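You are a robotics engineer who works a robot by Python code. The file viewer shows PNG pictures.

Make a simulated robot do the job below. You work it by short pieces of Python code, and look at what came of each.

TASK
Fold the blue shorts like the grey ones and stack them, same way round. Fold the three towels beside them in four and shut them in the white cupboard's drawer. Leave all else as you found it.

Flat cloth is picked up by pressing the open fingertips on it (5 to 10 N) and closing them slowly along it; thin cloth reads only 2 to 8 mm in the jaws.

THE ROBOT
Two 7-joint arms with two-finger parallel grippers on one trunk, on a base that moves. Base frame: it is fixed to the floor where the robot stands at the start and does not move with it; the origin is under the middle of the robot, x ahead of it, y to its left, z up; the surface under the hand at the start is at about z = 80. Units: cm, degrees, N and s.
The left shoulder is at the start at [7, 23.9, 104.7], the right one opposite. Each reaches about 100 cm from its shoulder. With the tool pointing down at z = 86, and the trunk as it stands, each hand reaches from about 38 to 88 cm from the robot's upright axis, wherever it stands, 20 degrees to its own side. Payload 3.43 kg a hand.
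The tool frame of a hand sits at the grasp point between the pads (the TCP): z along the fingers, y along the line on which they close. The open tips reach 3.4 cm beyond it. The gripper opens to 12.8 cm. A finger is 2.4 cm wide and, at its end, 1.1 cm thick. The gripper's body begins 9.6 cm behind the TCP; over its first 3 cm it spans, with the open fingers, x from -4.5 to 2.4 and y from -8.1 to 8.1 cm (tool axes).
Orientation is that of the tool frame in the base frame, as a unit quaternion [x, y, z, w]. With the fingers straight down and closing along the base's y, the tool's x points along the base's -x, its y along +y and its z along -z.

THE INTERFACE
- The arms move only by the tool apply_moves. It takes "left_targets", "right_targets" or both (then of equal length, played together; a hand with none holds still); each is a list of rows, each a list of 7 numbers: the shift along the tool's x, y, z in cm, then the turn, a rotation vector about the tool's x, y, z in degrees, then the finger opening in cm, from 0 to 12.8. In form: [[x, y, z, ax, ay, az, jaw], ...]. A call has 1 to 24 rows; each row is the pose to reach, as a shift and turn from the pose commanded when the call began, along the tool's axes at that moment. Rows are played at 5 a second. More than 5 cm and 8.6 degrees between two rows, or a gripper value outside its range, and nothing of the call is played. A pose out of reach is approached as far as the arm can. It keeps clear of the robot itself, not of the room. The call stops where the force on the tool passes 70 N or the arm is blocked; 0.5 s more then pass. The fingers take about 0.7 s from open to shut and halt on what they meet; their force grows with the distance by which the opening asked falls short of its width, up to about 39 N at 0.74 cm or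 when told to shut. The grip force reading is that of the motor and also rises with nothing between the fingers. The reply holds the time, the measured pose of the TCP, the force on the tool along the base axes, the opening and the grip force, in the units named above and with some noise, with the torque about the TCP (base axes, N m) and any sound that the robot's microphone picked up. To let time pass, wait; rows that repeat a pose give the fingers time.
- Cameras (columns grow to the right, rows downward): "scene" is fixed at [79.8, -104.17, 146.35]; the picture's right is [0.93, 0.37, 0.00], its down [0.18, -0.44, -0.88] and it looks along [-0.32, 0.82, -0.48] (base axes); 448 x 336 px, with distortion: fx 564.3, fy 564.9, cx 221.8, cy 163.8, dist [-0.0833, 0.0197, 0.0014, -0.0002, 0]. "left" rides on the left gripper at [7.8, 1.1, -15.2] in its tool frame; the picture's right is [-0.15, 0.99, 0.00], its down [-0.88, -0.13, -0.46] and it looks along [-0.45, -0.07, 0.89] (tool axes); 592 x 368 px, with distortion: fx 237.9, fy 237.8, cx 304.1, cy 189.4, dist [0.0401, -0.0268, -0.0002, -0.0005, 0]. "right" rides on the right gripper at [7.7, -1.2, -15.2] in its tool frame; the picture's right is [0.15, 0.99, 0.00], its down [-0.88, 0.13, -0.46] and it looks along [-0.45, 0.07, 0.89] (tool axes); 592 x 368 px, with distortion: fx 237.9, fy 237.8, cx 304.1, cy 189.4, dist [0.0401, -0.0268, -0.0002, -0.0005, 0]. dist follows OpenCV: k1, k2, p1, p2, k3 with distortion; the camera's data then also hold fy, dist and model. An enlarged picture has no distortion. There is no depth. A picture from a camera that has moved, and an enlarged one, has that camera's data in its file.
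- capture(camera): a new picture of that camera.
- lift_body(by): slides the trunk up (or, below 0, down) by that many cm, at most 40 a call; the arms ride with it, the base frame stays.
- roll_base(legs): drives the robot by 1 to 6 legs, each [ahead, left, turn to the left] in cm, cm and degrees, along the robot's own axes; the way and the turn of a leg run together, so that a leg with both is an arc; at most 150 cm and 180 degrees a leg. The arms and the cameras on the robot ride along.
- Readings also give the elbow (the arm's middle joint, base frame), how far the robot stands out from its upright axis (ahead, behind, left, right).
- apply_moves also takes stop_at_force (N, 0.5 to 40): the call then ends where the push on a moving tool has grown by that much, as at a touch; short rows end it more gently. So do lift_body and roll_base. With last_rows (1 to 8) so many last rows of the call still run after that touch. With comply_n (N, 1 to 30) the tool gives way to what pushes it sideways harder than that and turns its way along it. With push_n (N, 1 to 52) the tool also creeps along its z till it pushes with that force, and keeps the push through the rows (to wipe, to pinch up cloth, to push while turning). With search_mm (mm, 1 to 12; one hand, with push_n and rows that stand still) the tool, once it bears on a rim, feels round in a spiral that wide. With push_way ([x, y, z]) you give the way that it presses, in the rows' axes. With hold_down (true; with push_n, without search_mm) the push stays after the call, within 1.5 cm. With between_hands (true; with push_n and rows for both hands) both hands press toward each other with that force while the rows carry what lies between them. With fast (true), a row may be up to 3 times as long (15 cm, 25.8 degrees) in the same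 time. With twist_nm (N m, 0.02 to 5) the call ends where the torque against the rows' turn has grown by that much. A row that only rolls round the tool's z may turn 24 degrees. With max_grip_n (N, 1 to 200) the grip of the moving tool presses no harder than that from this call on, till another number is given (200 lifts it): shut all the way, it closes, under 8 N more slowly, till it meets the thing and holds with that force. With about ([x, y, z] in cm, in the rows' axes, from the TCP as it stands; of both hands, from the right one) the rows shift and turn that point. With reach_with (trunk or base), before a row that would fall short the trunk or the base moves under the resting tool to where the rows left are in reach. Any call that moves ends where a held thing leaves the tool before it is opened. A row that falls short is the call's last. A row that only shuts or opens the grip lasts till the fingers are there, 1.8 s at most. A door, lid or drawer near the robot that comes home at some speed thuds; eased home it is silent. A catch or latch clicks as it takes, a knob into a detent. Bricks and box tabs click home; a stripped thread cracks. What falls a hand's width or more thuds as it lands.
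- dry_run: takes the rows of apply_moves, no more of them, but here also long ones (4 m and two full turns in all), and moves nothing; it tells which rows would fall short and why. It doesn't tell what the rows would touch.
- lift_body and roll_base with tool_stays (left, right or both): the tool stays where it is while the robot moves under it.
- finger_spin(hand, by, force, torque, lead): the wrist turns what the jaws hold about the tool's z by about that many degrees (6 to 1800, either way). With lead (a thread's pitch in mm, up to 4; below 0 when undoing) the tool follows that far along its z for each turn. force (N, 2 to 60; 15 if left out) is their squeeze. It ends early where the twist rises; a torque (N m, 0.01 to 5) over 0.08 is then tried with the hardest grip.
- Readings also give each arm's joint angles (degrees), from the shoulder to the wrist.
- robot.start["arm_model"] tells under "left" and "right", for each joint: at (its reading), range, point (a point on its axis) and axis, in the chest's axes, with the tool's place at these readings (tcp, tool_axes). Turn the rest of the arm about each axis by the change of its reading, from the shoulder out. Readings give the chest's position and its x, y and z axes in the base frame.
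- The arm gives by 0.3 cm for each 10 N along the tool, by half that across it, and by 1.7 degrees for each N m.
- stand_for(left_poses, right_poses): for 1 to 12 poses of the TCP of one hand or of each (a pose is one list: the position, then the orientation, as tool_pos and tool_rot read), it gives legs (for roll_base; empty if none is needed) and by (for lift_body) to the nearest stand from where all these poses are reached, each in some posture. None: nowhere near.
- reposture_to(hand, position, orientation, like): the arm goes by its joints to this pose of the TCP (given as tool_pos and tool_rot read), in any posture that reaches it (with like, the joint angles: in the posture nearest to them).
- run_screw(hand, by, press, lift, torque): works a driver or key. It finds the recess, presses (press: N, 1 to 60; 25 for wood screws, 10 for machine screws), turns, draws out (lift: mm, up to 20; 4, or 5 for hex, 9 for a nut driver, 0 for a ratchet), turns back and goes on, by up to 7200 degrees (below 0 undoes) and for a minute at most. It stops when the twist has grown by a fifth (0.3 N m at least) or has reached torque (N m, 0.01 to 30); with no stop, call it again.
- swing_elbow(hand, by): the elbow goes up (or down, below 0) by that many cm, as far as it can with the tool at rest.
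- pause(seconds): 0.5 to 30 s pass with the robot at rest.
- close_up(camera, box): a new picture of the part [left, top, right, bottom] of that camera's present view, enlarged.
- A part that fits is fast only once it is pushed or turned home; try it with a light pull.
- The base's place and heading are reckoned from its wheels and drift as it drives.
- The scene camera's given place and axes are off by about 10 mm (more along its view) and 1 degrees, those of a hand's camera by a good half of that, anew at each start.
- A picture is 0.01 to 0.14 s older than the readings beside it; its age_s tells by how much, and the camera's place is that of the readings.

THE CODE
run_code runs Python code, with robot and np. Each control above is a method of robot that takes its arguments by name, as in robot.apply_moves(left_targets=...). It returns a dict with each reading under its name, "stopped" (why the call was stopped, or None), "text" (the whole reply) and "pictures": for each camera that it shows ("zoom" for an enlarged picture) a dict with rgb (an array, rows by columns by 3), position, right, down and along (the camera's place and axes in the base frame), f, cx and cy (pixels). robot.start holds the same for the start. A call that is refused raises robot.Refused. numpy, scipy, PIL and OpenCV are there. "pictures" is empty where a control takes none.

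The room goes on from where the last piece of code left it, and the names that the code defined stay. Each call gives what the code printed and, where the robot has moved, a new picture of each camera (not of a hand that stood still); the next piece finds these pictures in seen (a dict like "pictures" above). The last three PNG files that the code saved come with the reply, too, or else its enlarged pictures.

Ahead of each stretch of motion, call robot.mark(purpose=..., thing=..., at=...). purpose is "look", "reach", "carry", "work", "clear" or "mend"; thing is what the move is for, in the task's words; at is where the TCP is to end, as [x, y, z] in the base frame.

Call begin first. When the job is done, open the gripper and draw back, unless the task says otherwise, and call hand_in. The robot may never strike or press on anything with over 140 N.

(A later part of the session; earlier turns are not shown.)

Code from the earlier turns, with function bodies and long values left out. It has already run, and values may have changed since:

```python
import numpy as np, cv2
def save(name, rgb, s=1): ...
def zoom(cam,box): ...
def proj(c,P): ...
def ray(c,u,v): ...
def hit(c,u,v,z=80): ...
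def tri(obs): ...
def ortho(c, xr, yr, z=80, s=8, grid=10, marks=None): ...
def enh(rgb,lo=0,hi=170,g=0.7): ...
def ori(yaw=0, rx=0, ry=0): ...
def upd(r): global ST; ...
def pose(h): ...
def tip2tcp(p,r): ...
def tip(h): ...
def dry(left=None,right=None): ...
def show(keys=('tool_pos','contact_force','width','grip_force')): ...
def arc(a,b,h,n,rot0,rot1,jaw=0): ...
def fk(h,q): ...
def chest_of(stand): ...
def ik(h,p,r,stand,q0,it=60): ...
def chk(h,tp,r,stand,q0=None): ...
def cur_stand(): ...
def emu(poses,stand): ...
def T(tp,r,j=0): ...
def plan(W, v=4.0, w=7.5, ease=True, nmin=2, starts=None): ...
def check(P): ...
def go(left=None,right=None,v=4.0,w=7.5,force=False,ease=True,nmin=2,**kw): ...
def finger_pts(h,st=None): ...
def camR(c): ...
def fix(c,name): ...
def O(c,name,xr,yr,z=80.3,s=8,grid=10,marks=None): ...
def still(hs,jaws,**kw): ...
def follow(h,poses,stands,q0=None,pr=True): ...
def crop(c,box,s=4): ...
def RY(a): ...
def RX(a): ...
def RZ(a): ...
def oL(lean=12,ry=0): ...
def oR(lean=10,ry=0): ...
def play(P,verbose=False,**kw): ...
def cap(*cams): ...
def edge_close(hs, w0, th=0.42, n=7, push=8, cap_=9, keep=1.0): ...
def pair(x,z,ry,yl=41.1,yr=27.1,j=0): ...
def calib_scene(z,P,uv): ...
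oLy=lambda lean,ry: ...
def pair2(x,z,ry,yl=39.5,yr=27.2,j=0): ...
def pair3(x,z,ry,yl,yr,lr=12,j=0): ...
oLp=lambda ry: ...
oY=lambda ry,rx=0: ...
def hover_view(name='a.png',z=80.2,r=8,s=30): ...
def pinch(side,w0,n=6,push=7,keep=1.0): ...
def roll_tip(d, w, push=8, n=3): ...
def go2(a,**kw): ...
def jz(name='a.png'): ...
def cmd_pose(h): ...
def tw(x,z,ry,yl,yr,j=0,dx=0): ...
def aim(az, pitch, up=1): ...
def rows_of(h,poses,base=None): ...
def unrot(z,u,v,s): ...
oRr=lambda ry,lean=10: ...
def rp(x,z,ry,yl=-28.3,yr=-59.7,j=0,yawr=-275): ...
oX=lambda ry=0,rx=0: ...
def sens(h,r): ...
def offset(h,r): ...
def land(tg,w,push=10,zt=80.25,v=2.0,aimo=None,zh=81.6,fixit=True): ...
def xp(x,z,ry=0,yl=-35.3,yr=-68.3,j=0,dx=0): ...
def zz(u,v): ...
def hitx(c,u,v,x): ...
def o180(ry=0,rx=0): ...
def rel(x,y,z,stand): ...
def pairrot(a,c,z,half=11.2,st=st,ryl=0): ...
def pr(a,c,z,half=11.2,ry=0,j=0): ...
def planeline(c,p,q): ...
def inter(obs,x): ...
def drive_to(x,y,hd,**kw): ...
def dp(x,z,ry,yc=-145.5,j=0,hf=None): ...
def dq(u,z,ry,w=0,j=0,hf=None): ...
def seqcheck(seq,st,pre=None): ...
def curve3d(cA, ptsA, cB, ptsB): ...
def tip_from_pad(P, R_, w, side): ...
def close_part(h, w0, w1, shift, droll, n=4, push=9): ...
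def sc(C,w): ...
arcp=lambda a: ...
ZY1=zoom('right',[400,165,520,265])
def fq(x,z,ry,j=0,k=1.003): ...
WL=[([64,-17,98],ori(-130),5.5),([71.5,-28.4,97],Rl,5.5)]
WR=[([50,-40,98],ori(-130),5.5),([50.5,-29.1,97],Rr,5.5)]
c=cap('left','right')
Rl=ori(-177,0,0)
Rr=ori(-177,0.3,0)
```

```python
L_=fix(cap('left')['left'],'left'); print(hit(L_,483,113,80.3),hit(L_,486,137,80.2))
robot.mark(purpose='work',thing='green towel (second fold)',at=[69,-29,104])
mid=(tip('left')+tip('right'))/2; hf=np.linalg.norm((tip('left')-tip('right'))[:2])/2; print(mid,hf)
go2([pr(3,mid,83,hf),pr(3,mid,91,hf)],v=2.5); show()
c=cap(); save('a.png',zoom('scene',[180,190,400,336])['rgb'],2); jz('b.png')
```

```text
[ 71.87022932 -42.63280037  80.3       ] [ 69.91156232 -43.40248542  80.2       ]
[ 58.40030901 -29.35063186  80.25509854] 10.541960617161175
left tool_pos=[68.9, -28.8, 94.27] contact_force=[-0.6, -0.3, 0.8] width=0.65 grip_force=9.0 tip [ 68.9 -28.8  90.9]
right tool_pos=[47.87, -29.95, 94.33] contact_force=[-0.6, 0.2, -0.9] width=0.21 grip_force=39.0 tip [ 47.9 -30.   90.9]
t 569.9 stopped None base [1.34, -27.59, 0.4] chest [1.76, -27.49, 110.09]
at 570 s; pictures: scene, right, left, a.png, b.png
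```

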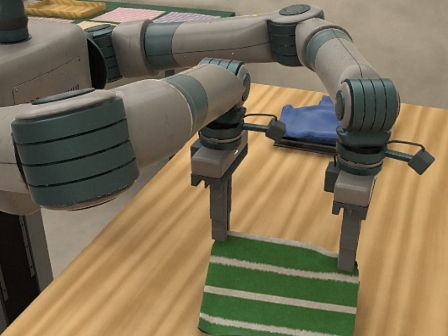

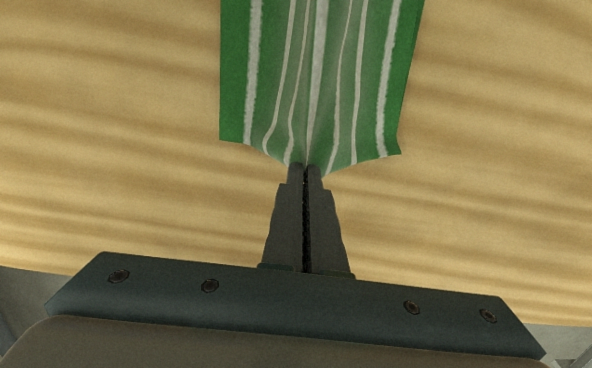

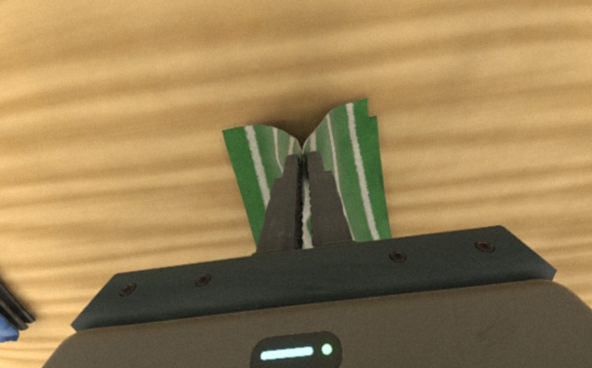

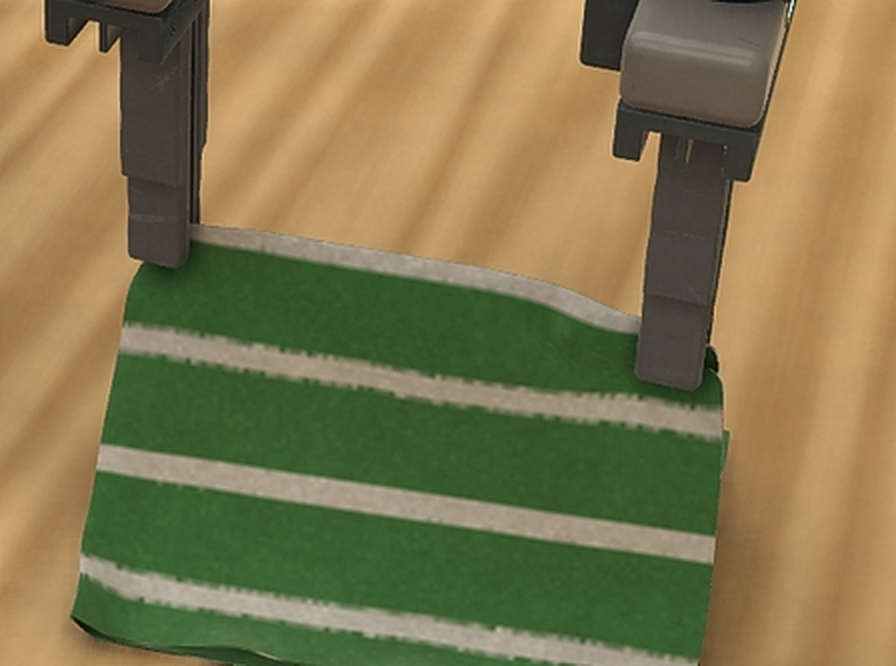

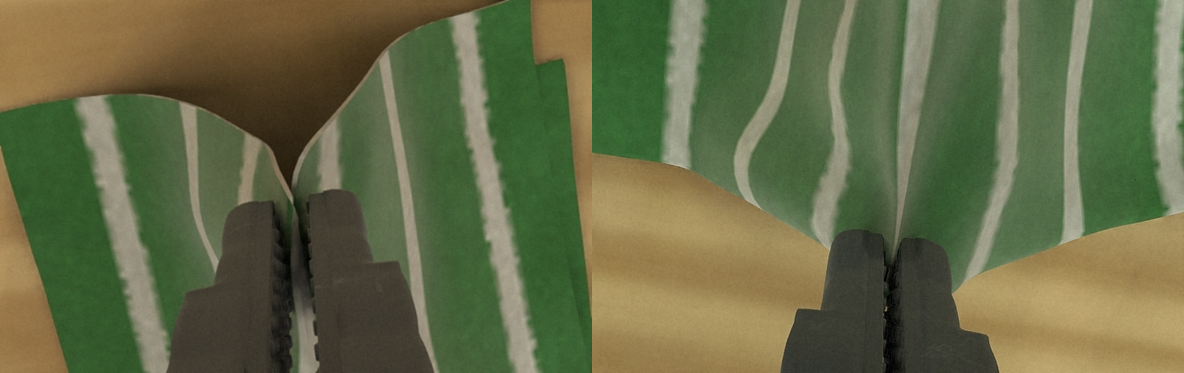

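```python
go2([pr(3,mid,98,hf),pr(25,mid+[-1,0.5,0],101.5,hf),pr(58,mid+[-1.5,1,0],102.5,hf),pr(90,[57,-27.6],102.5,hf)],v=3.0,w=6); show()
c=cap(); save('a.png',c['scene']['rgb'],2); jz('b.png')
```

```text
left tool_pos=[56.96, -17.09, 105.88] contact_force=[0.6, -0.2, 0.5] width=0.65 grip_force=8.7 tip [ 57.  -17.1 102.5]
right tool_pos=[57.1, -38.17, 105.83] contact_force=[-1.2, 0.4, -0.7] width=0.21 grip_force=38.8 tip [ 57.1 -38.2 102.4]
t 574.3 stopped None base [1.34, -27.59, 0.4] chest [1.74, -27.46, 110.0]
at 574 s; pictures: scene, right, left, a.png, b.png
```

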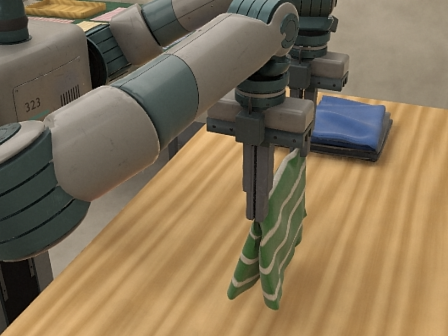

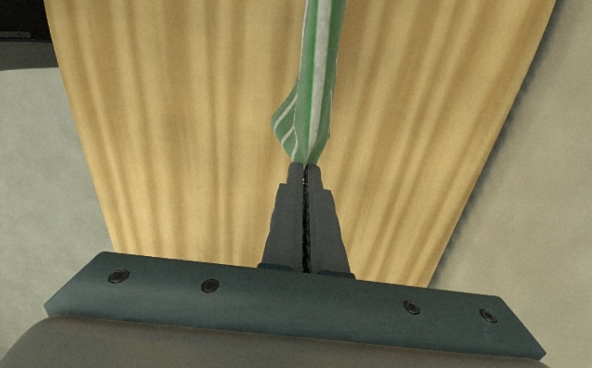

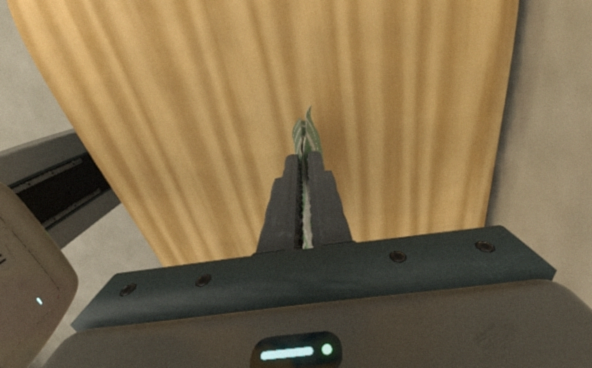

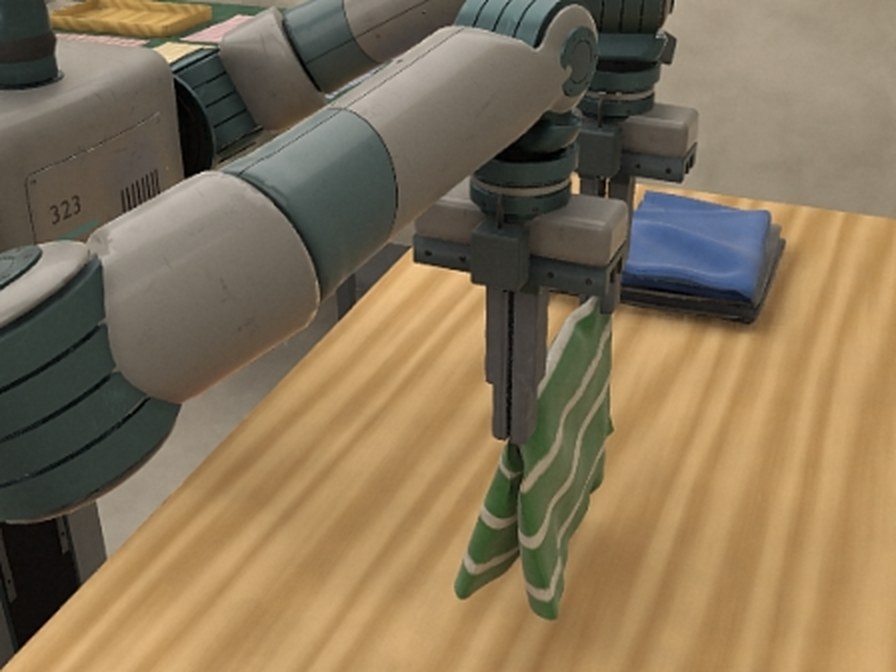

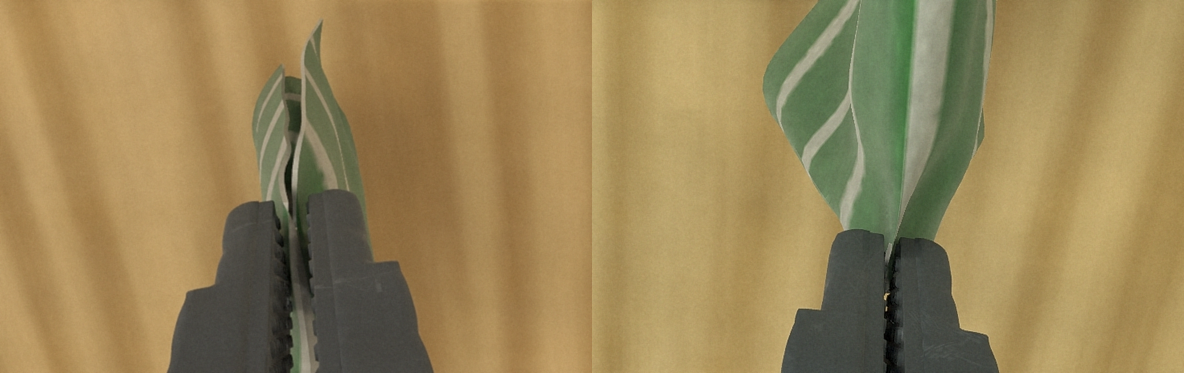

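```python
robot.mark(purpose='carry',thing="green towel to the drawer",at=[8,-145,105.8])
r=upd(robot.roll_base(legs=[[-43,-30,0],[-8,-87.5,0]])); show()
c=cap('left','right'); S43=c; save('a.png',c['left']['rgb'],2); save('b.png',c['right']['rgb'],2)
```

```text
left tool_pos=[7.48, -134.17, 105.85] contact_force=[0.8, -1.2, 0.8] width=0.65 grip_force=8.4 tip [   7.5 -134.2  102.5]
right tool_pos=[7.59, -155.24, 105.82] contact_force=[-0.7, 0.2, -0.5] width=0.21 grip_force=39.0 tip [   7.6 -155.2  102.4]
t 582.1 stopped None base [-48.45, -144.68, 0.7] chest [-47.75, -144.71, 110.0]
at 583 s; pictures: scene, right, left, a.png, b.png
```

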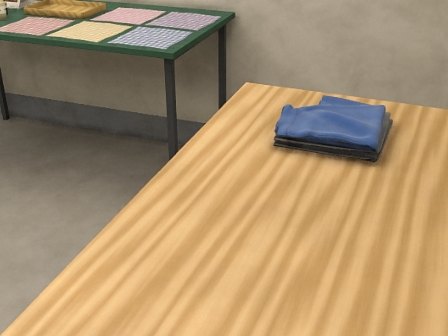

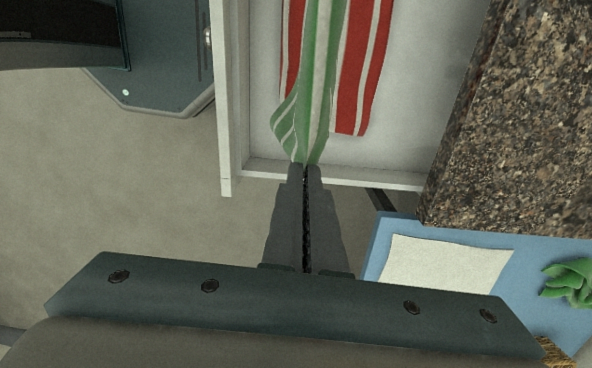

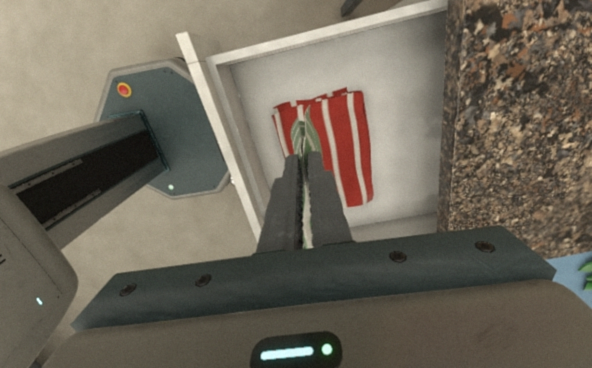

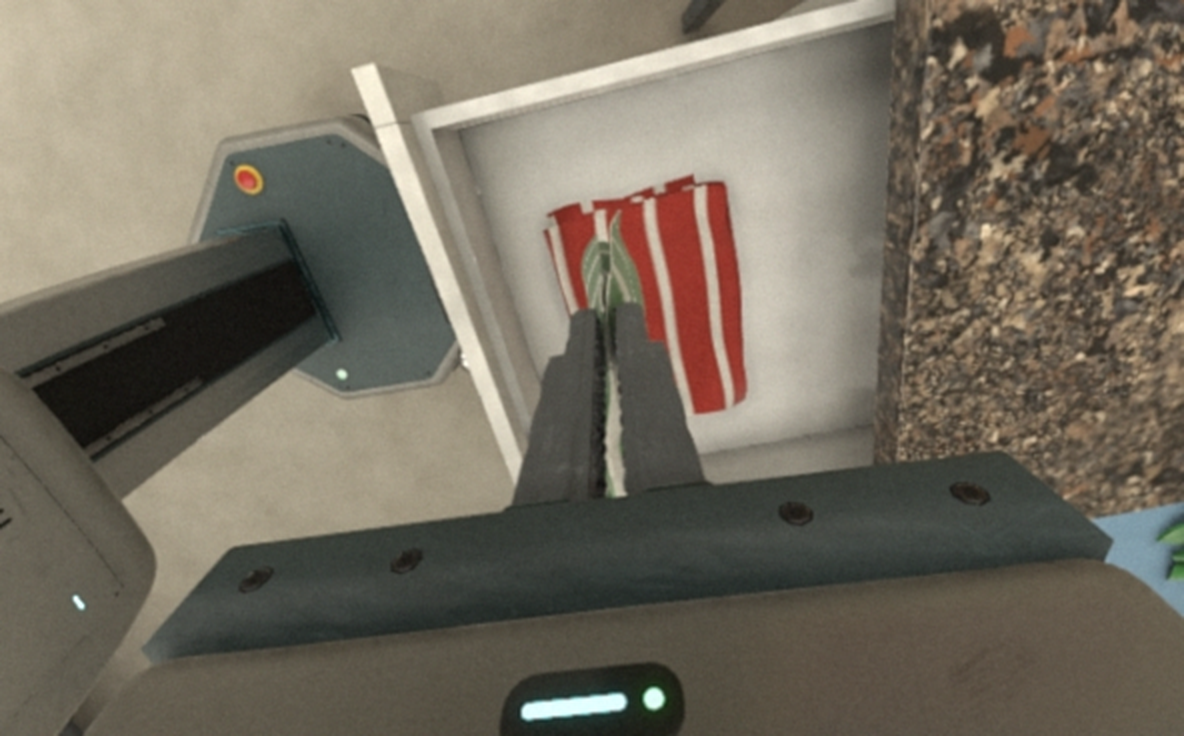

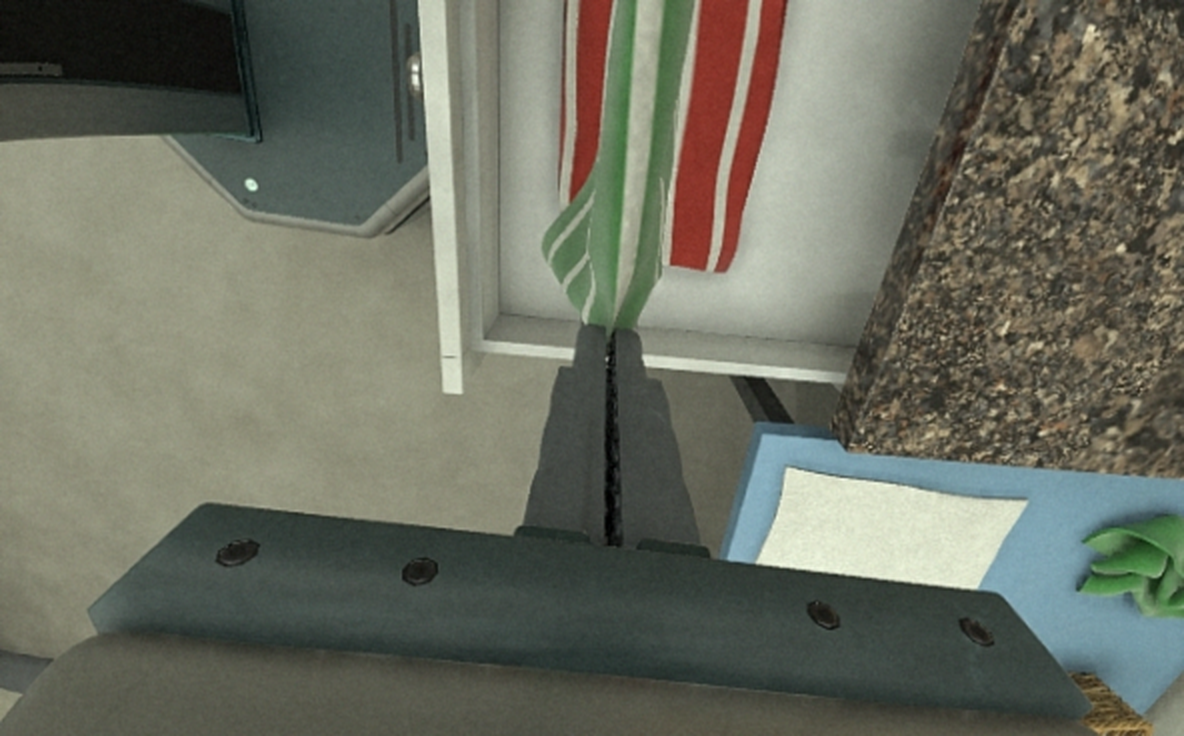

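```python
L_=fix(S43['left'],'left'); R_=fix(S43['right'],'right')
a_,b_=hit(L_,375/2,63/2,82.3),hit(R_,462/2,393/2,82.3); print('front top inner',a_,b_,np.degrees(np.arctan2(b_[0]-a_[0],a_[1]-b_[1])))
a_,b_=hit(L_,432/2,129/2,78.6),hit(R_,483/2,340/2,78.6); print('box inner',a_,b_,(a_+b_)/2)
print('granite edge',hit(L_,930/2,2/2,87.3),hit(L_,895/2,450/2,87.3),hit(R_,848/2,450/2,87.3))
print('red',hit(L_,724/2,182/2,72),hit(L_,549/2,214/2,72),hit(R_,727/2,271/2,72))
```

```text
front top inner [  -6.43293396 -120.37636272   82.3       ] [  -3.39883144 -169.74758787   82.3       ] 3.516682325079491
box inner [  -5.07872738 -124.53105732   78.6       ] [  -2.51502356 -165.87280113   78.6       ] [  -3.79687547 -145.20192923   78.6       ]
granite edge [  27.45223504 -123.00654816   87.3       ] [  29.26984825 -154.36155931   87.3       ] [  30.01679448 -167.31936446   87.3       ]
red [  18.82475407 -132.52527362   72.        ] [   1.7545607  -132.87241383   72.        ] [  20.41527309 -157.33276783   72.        ]
at 583 s; pictures: none, as the robot has not moved
```

```python
DO=np.array([-3.8,-145.2]); DA=3.5; HF=np.linalg.norm(tip('left')-tip('right'))/2; print(HF)
robot.mark(purpose='carry',thing="green towel into the drawer",at=[3.5,-145.5,78])
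w0=-0.3
go2([dq(22,97,-8,w0),dq(29.8,90,-16,w0),dq(29.8,86.3,-18,w0),dq(25,84.6,-20,w0),dq(19.5,83.3,-20,w0)],v=2.5); show()
c=cap('left','right'); save('a.png',np.vstack([c['left']['rgb'],c['right']['rgb']]),1.7); jz('b.png')
```

```text
10.53515424661643
left tool_pos=[13.84, -133.81, 86.46] contact_force=[0.4, 0.5, 0.9] width=0.62 grip_force=7.9 tip [  15.  -133.7   83.3]
right tool_pos=[15.2, -154.93, 86.5] contact_force=[-1.0, 0.5, -0.4] width=0.21 grip_force=38.8 tip [  16.4 -154.9   83.3]
t 586.9 stopped None base [-48.45, -144.69, 0.7] chest [-47.73, -144.69, 110.04]
at 587 s; pictures: scene, right, left, a.png, b.png
```

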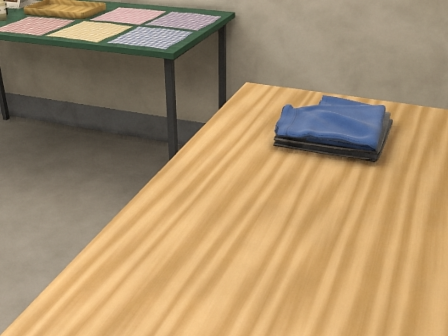

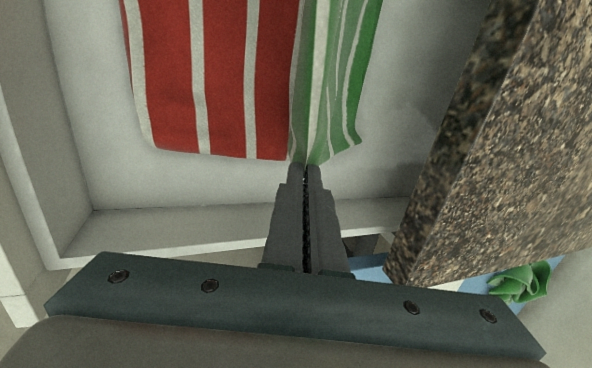

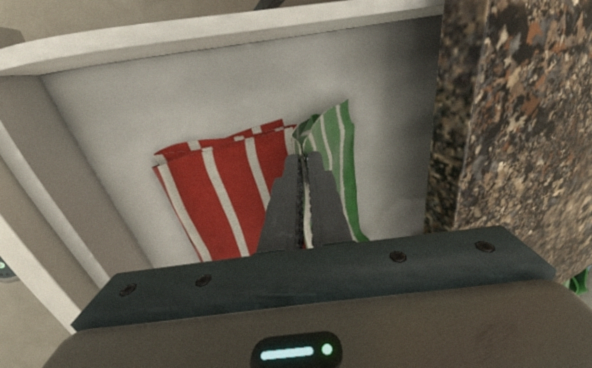

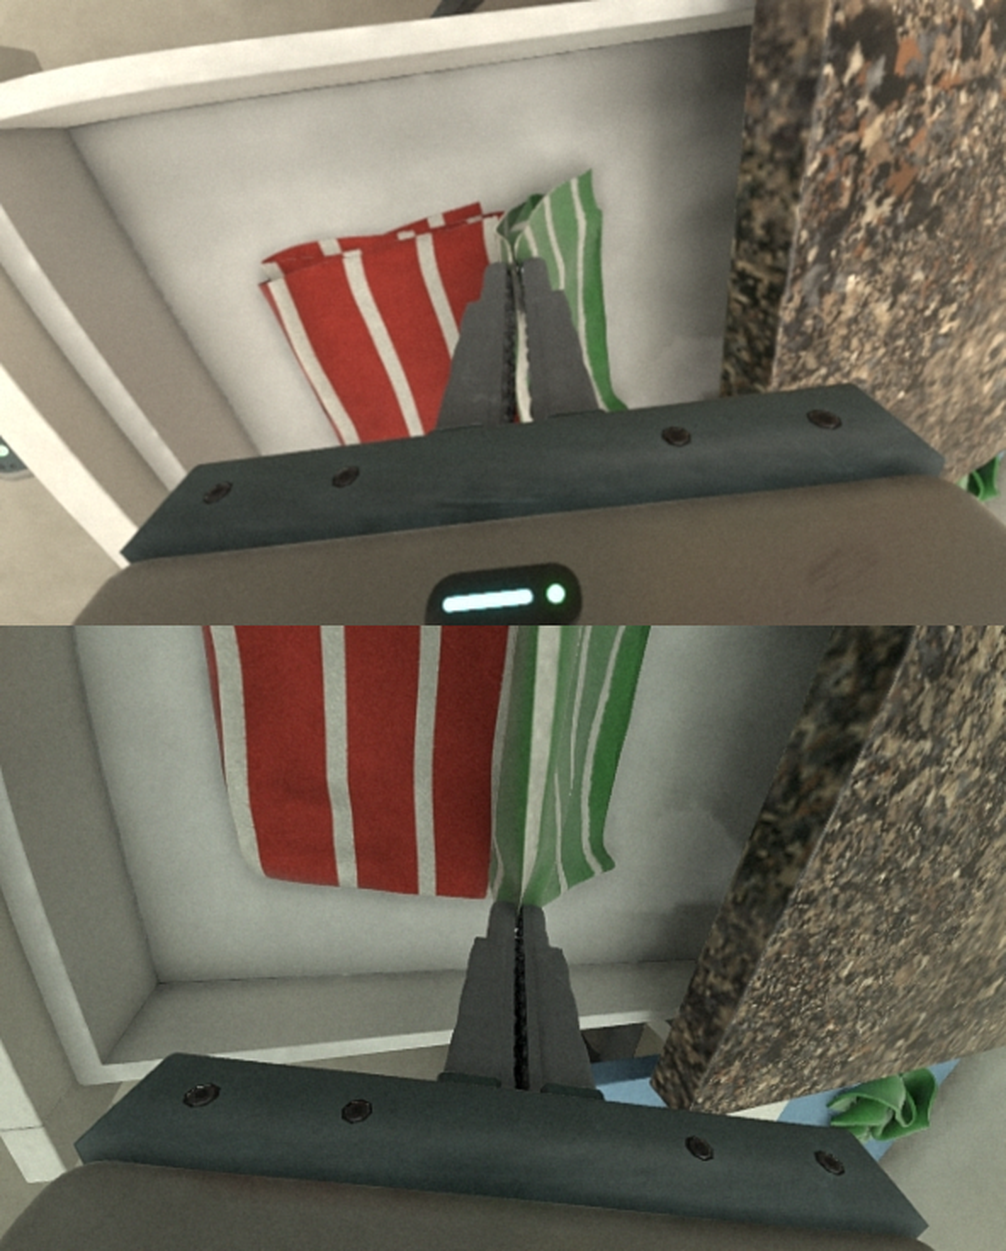

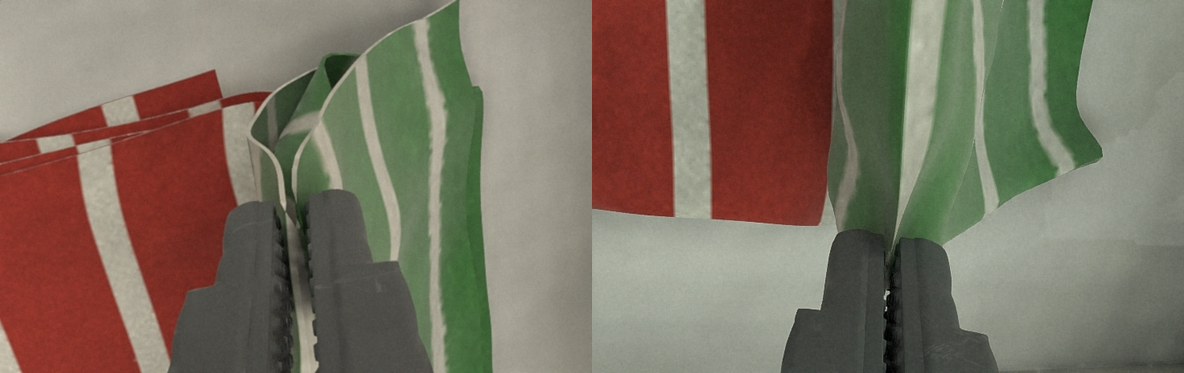

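```python
save('a.png',enh(zoom('left',[275,95,365,160])['rgb']) if False else zoom('left',[275,95,365,160])['rgb'],2)
```

```text
at 587 s; pictures: a.png
```

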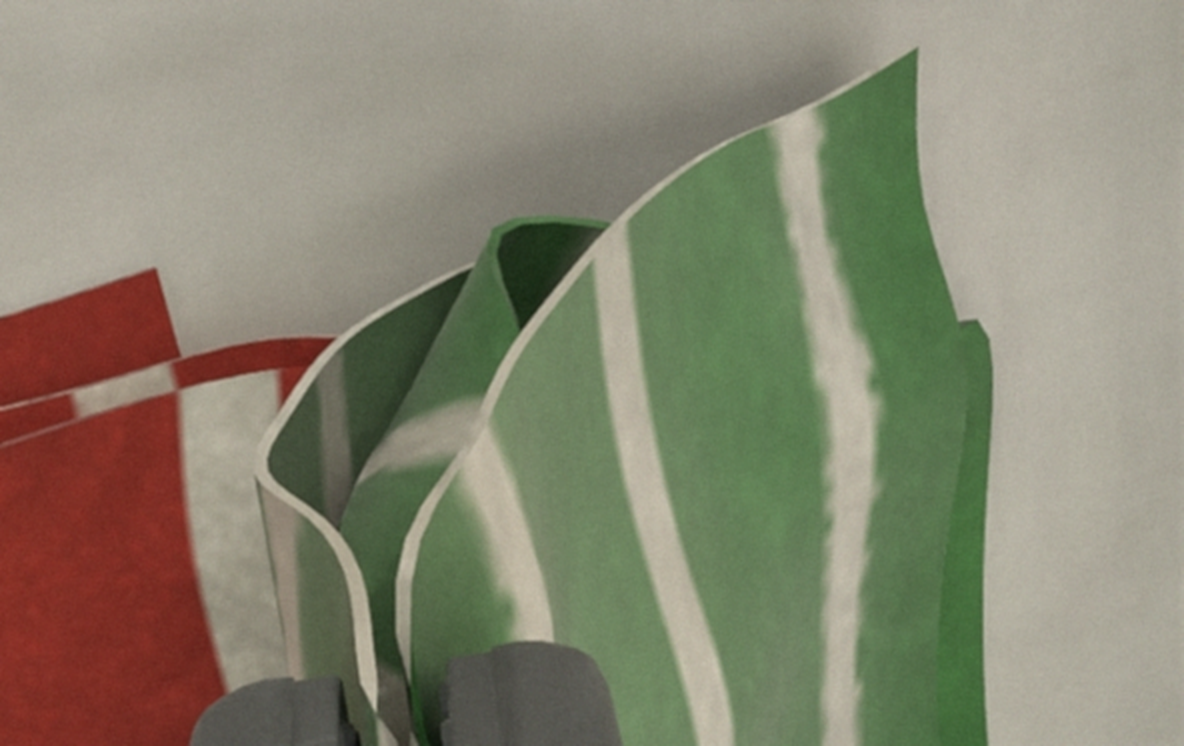

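```python
go2([dq(13.5,79.0,-20,w0),dq(8.0,75.0,-21,w0)],v=2.2); show()
c=cap('left','right'); save('a.png',np.vstack([c['left']['rgb'],c['right']['rgb']]),1.7); save('b.png',zoom('left',[280,85,460,195])['rgb'],2)
```

```text
left tool_pos=[2.44, -134.65, 78.23] contact_force=[0.7, -0.1, 1.4] width=0.62 grip_force=8.1 tip [   3.7 -134.6   75.1]
right tool_pos=[3.7, -155.64, 78.15] contact_force=[-0.7, 0.7, -0.4] width=0.21 grip_force=38.7 tip [   4.9 -155.5   75. ]
t 589.2 stopped None base [-48.45, -144.69, 0.7] chest [-47.78, -144.7, 110.04]
at 589 s; pictures: scene, right, left, a.png, b.png
```

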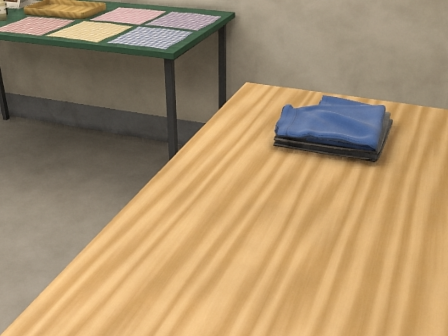

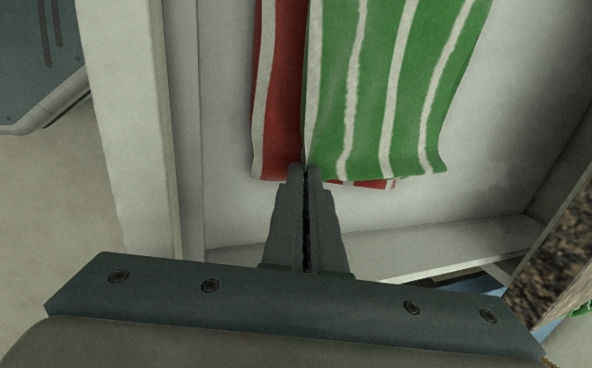

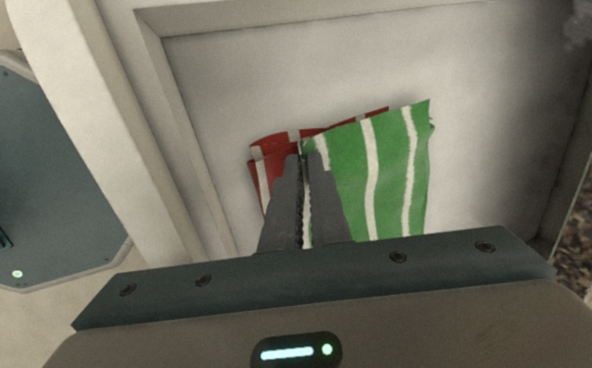

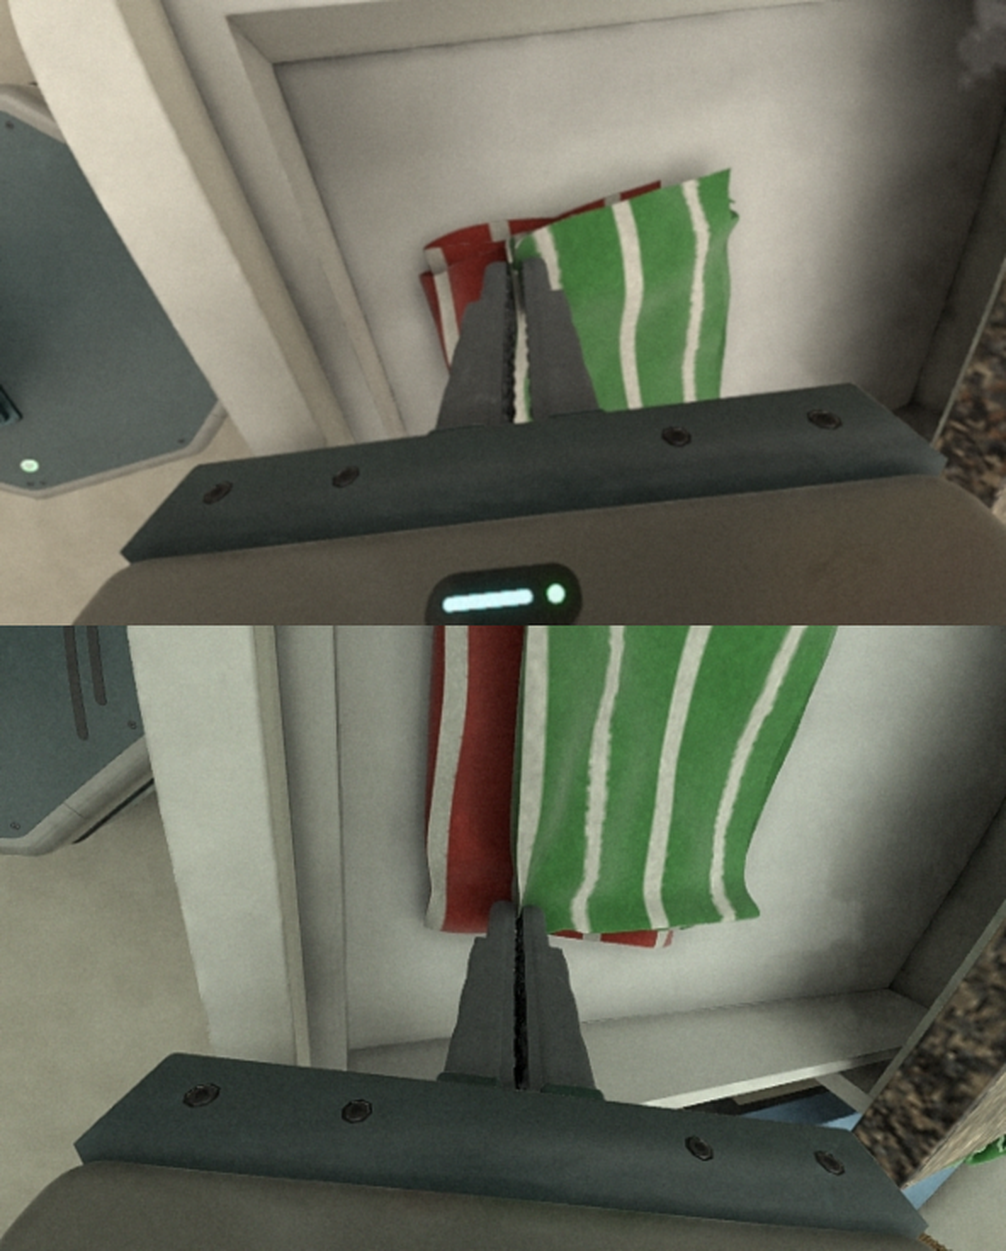

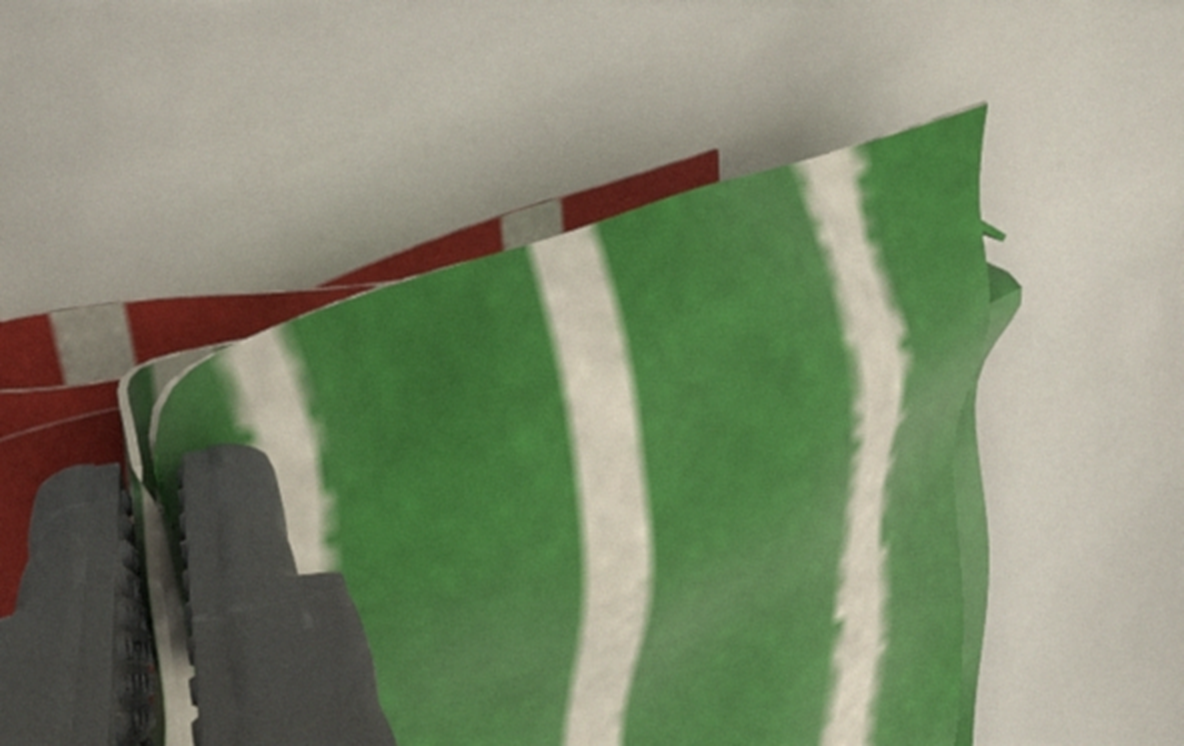

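```python
robot.mark(purpose='clear',thing="green towel",at=[8,-145,98])
still(['left','right'],[1.8,2.8])
go2([dq(6.3,78.5,-21,w0,j=2.8),dq(7,85,-14,w0,j=3.5),dq(13,93,-5,w0+1.5,j=5.5,hf=13)],v=3); show()
c=cap('left','right'); S44=c
save('a.png',np.hstack([O(c['left'],'left',(-8,28),(-168,-122),z=73,s=13,grid=5),O(c['right'],'right',(-8,28),(-168,-122),z=73,s=13,grid=5)]))
save('b.png',zoom('left',[235,95,395,215])['rgb'],2); save('c.png',zoom('right',[235,20,415,150])['rgb'],2)
```

```text
['left_mean force: [0.29, 0.37, 1.65]', 'right_mean force: [-0.92, 0.46, -0.12]']
left tool_pos=[8.02, -130.17, 96.33] contact_force=[-0.3, -1.0, 0.8] width=5.54 grip_force=0.1 tip [   8.3 -130.2   92.9]
right tool_pos=[9.69, -156.21, 96.36] contact_force=[-1.4, 0.6, -0.6] width=5.59 grip_force=0.1 tip [  10.  -156.2   93. ]
t 597.6 stopped None base [-48.46, -144.69, 0.7] chest [-47.76, -144.68, 110.05]
at 598 s; pictures: scene, right, left, a.png, b.png, c.png
```

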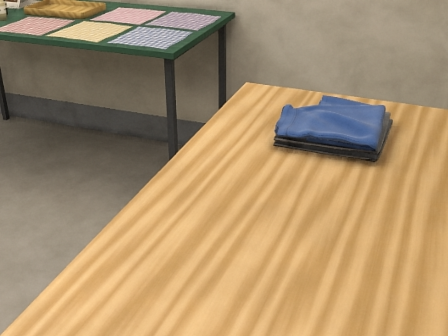

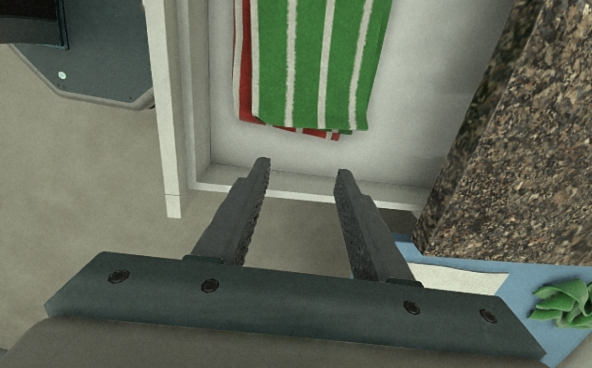

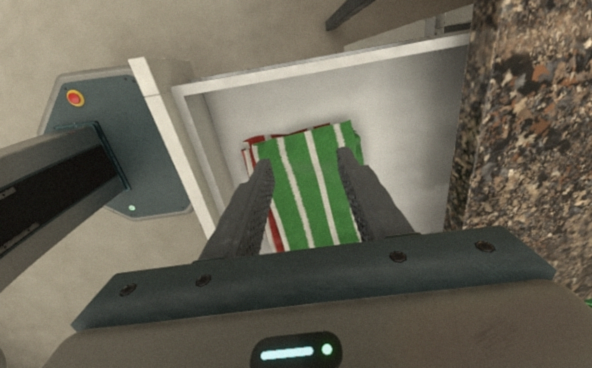

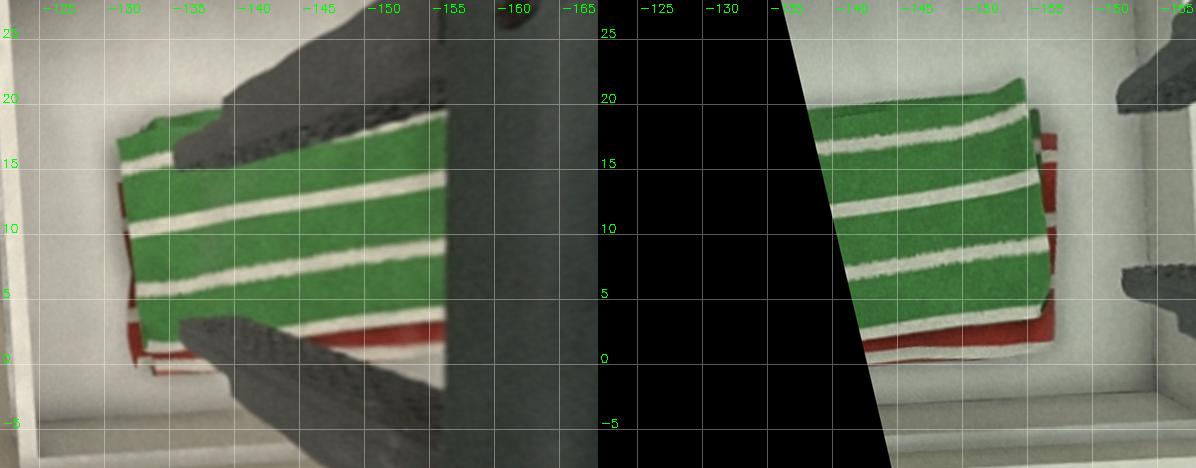

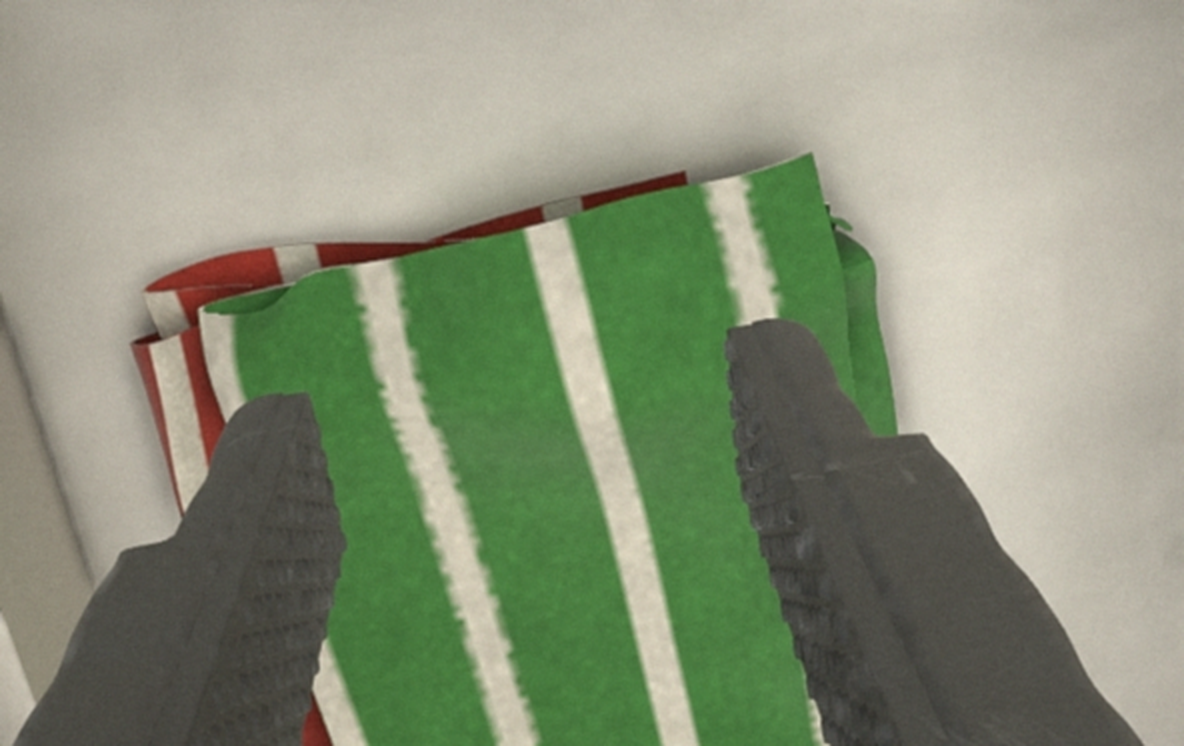

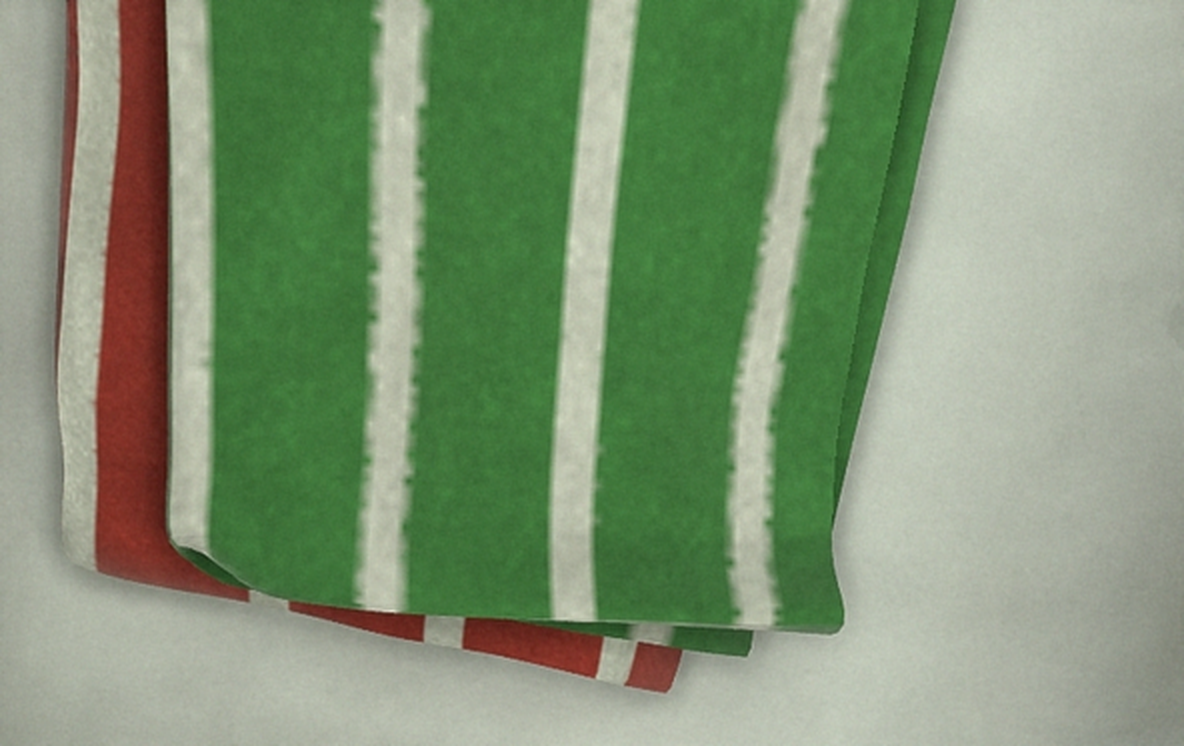

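```python
y1=fix(ZY1,'right')
for n,p in {'C1':(575,90),'C1 s':(630,135),'C1 l':(480,190),'C2':(745,628),'C2 s':(830,612),'C2 l':(733,555)}.items(): print(n,hit(y1,p[0]/2,p[1]/2,80.2).round(1))
save('a.png',O(ZY1,'right',(54,94),(-118,-76),z=80.8,s=22,grid=2))
```

```text
C1 [ 75.9 -79.1  80.2]
C1 s [ 78.1 -81.   80.2]
C1 l [ 70.6 -84.7  80.2]
C2 [  78.4 -102.2   80.2]
C2 s [  82.2 -101.1   80.2]
C2 l [ 78.6 -99.3  80.2]
at 598 s; pictures: a.png
```

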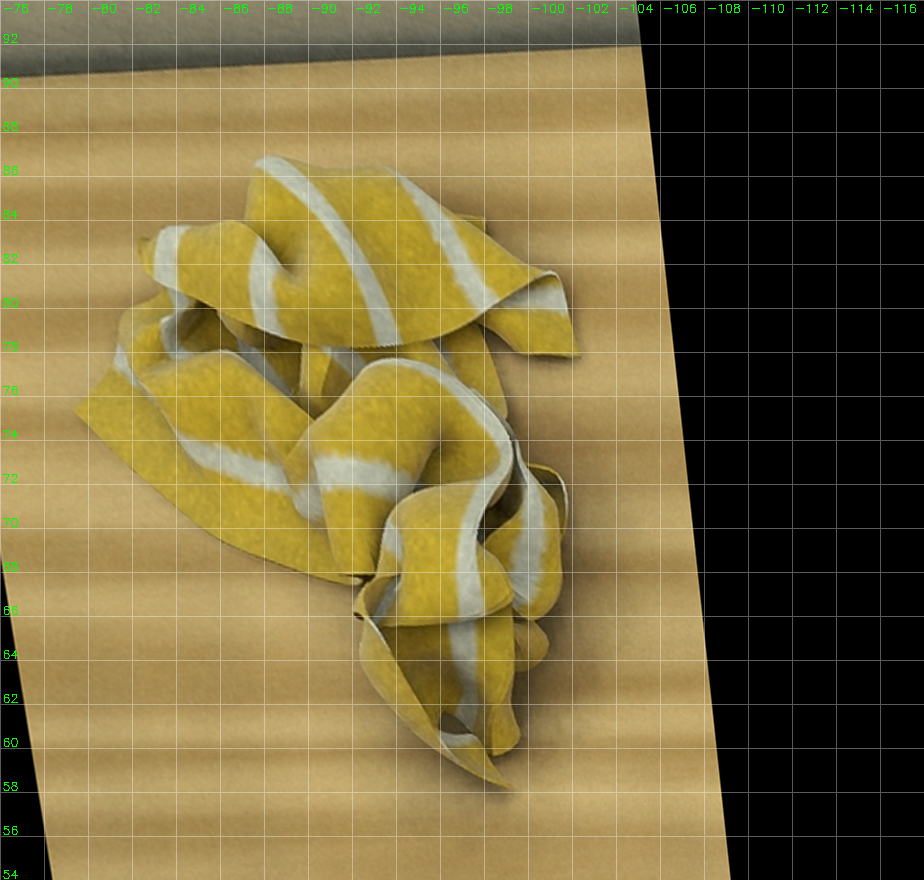

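```python
st=(1,-88,0,110)
robot.mark(purpose='reach',thing="yellow towel (corners of its short edge)",at=[75,-80,97])
Lh=([72,-77,96],ori(-131),4.5); Rh=([74,-103,96],ori(-75),4.5)
go(left=emu([Lh],st),right=emu([Rh],st))
r=upd(robot.roll_base(legs=[[12,48,0],[37.5,8,0]])); show()
c=cap('left','right'); S45=c; save('a.png',np.vstack([c['left']['rgb'],c['right']['rgb']]),1.7)
save('b.png',np.hstack([O(c['left'],'left',(56,94),(-112,-72),z=80.5,s=15,grid=2),O(c['right'],'right',(56,94),(-112,-72),z=80.5,s=15,grid=2)]))
```

```text
left tool_pos=[71.25, -76.76, 99.46] contact_force=[0.6, -0.3, 1.9] width=4.52 grip_force=0.1 tip [ 71.2 -76.8  96.1]
right tool_pos=[73.61, -102.69, 99.39] contact_force=[-1.1, 0.6, 0.1] width=4.71 grip_force=0.1 tip [  73.6 -102.7   96. ]
t 605.6 stopped None base [0.77, -88.67, 0.8] chest [1.22, -88.74, 109.98]
at 606 s; pictures: scene, right, left, a.png, b.png
```

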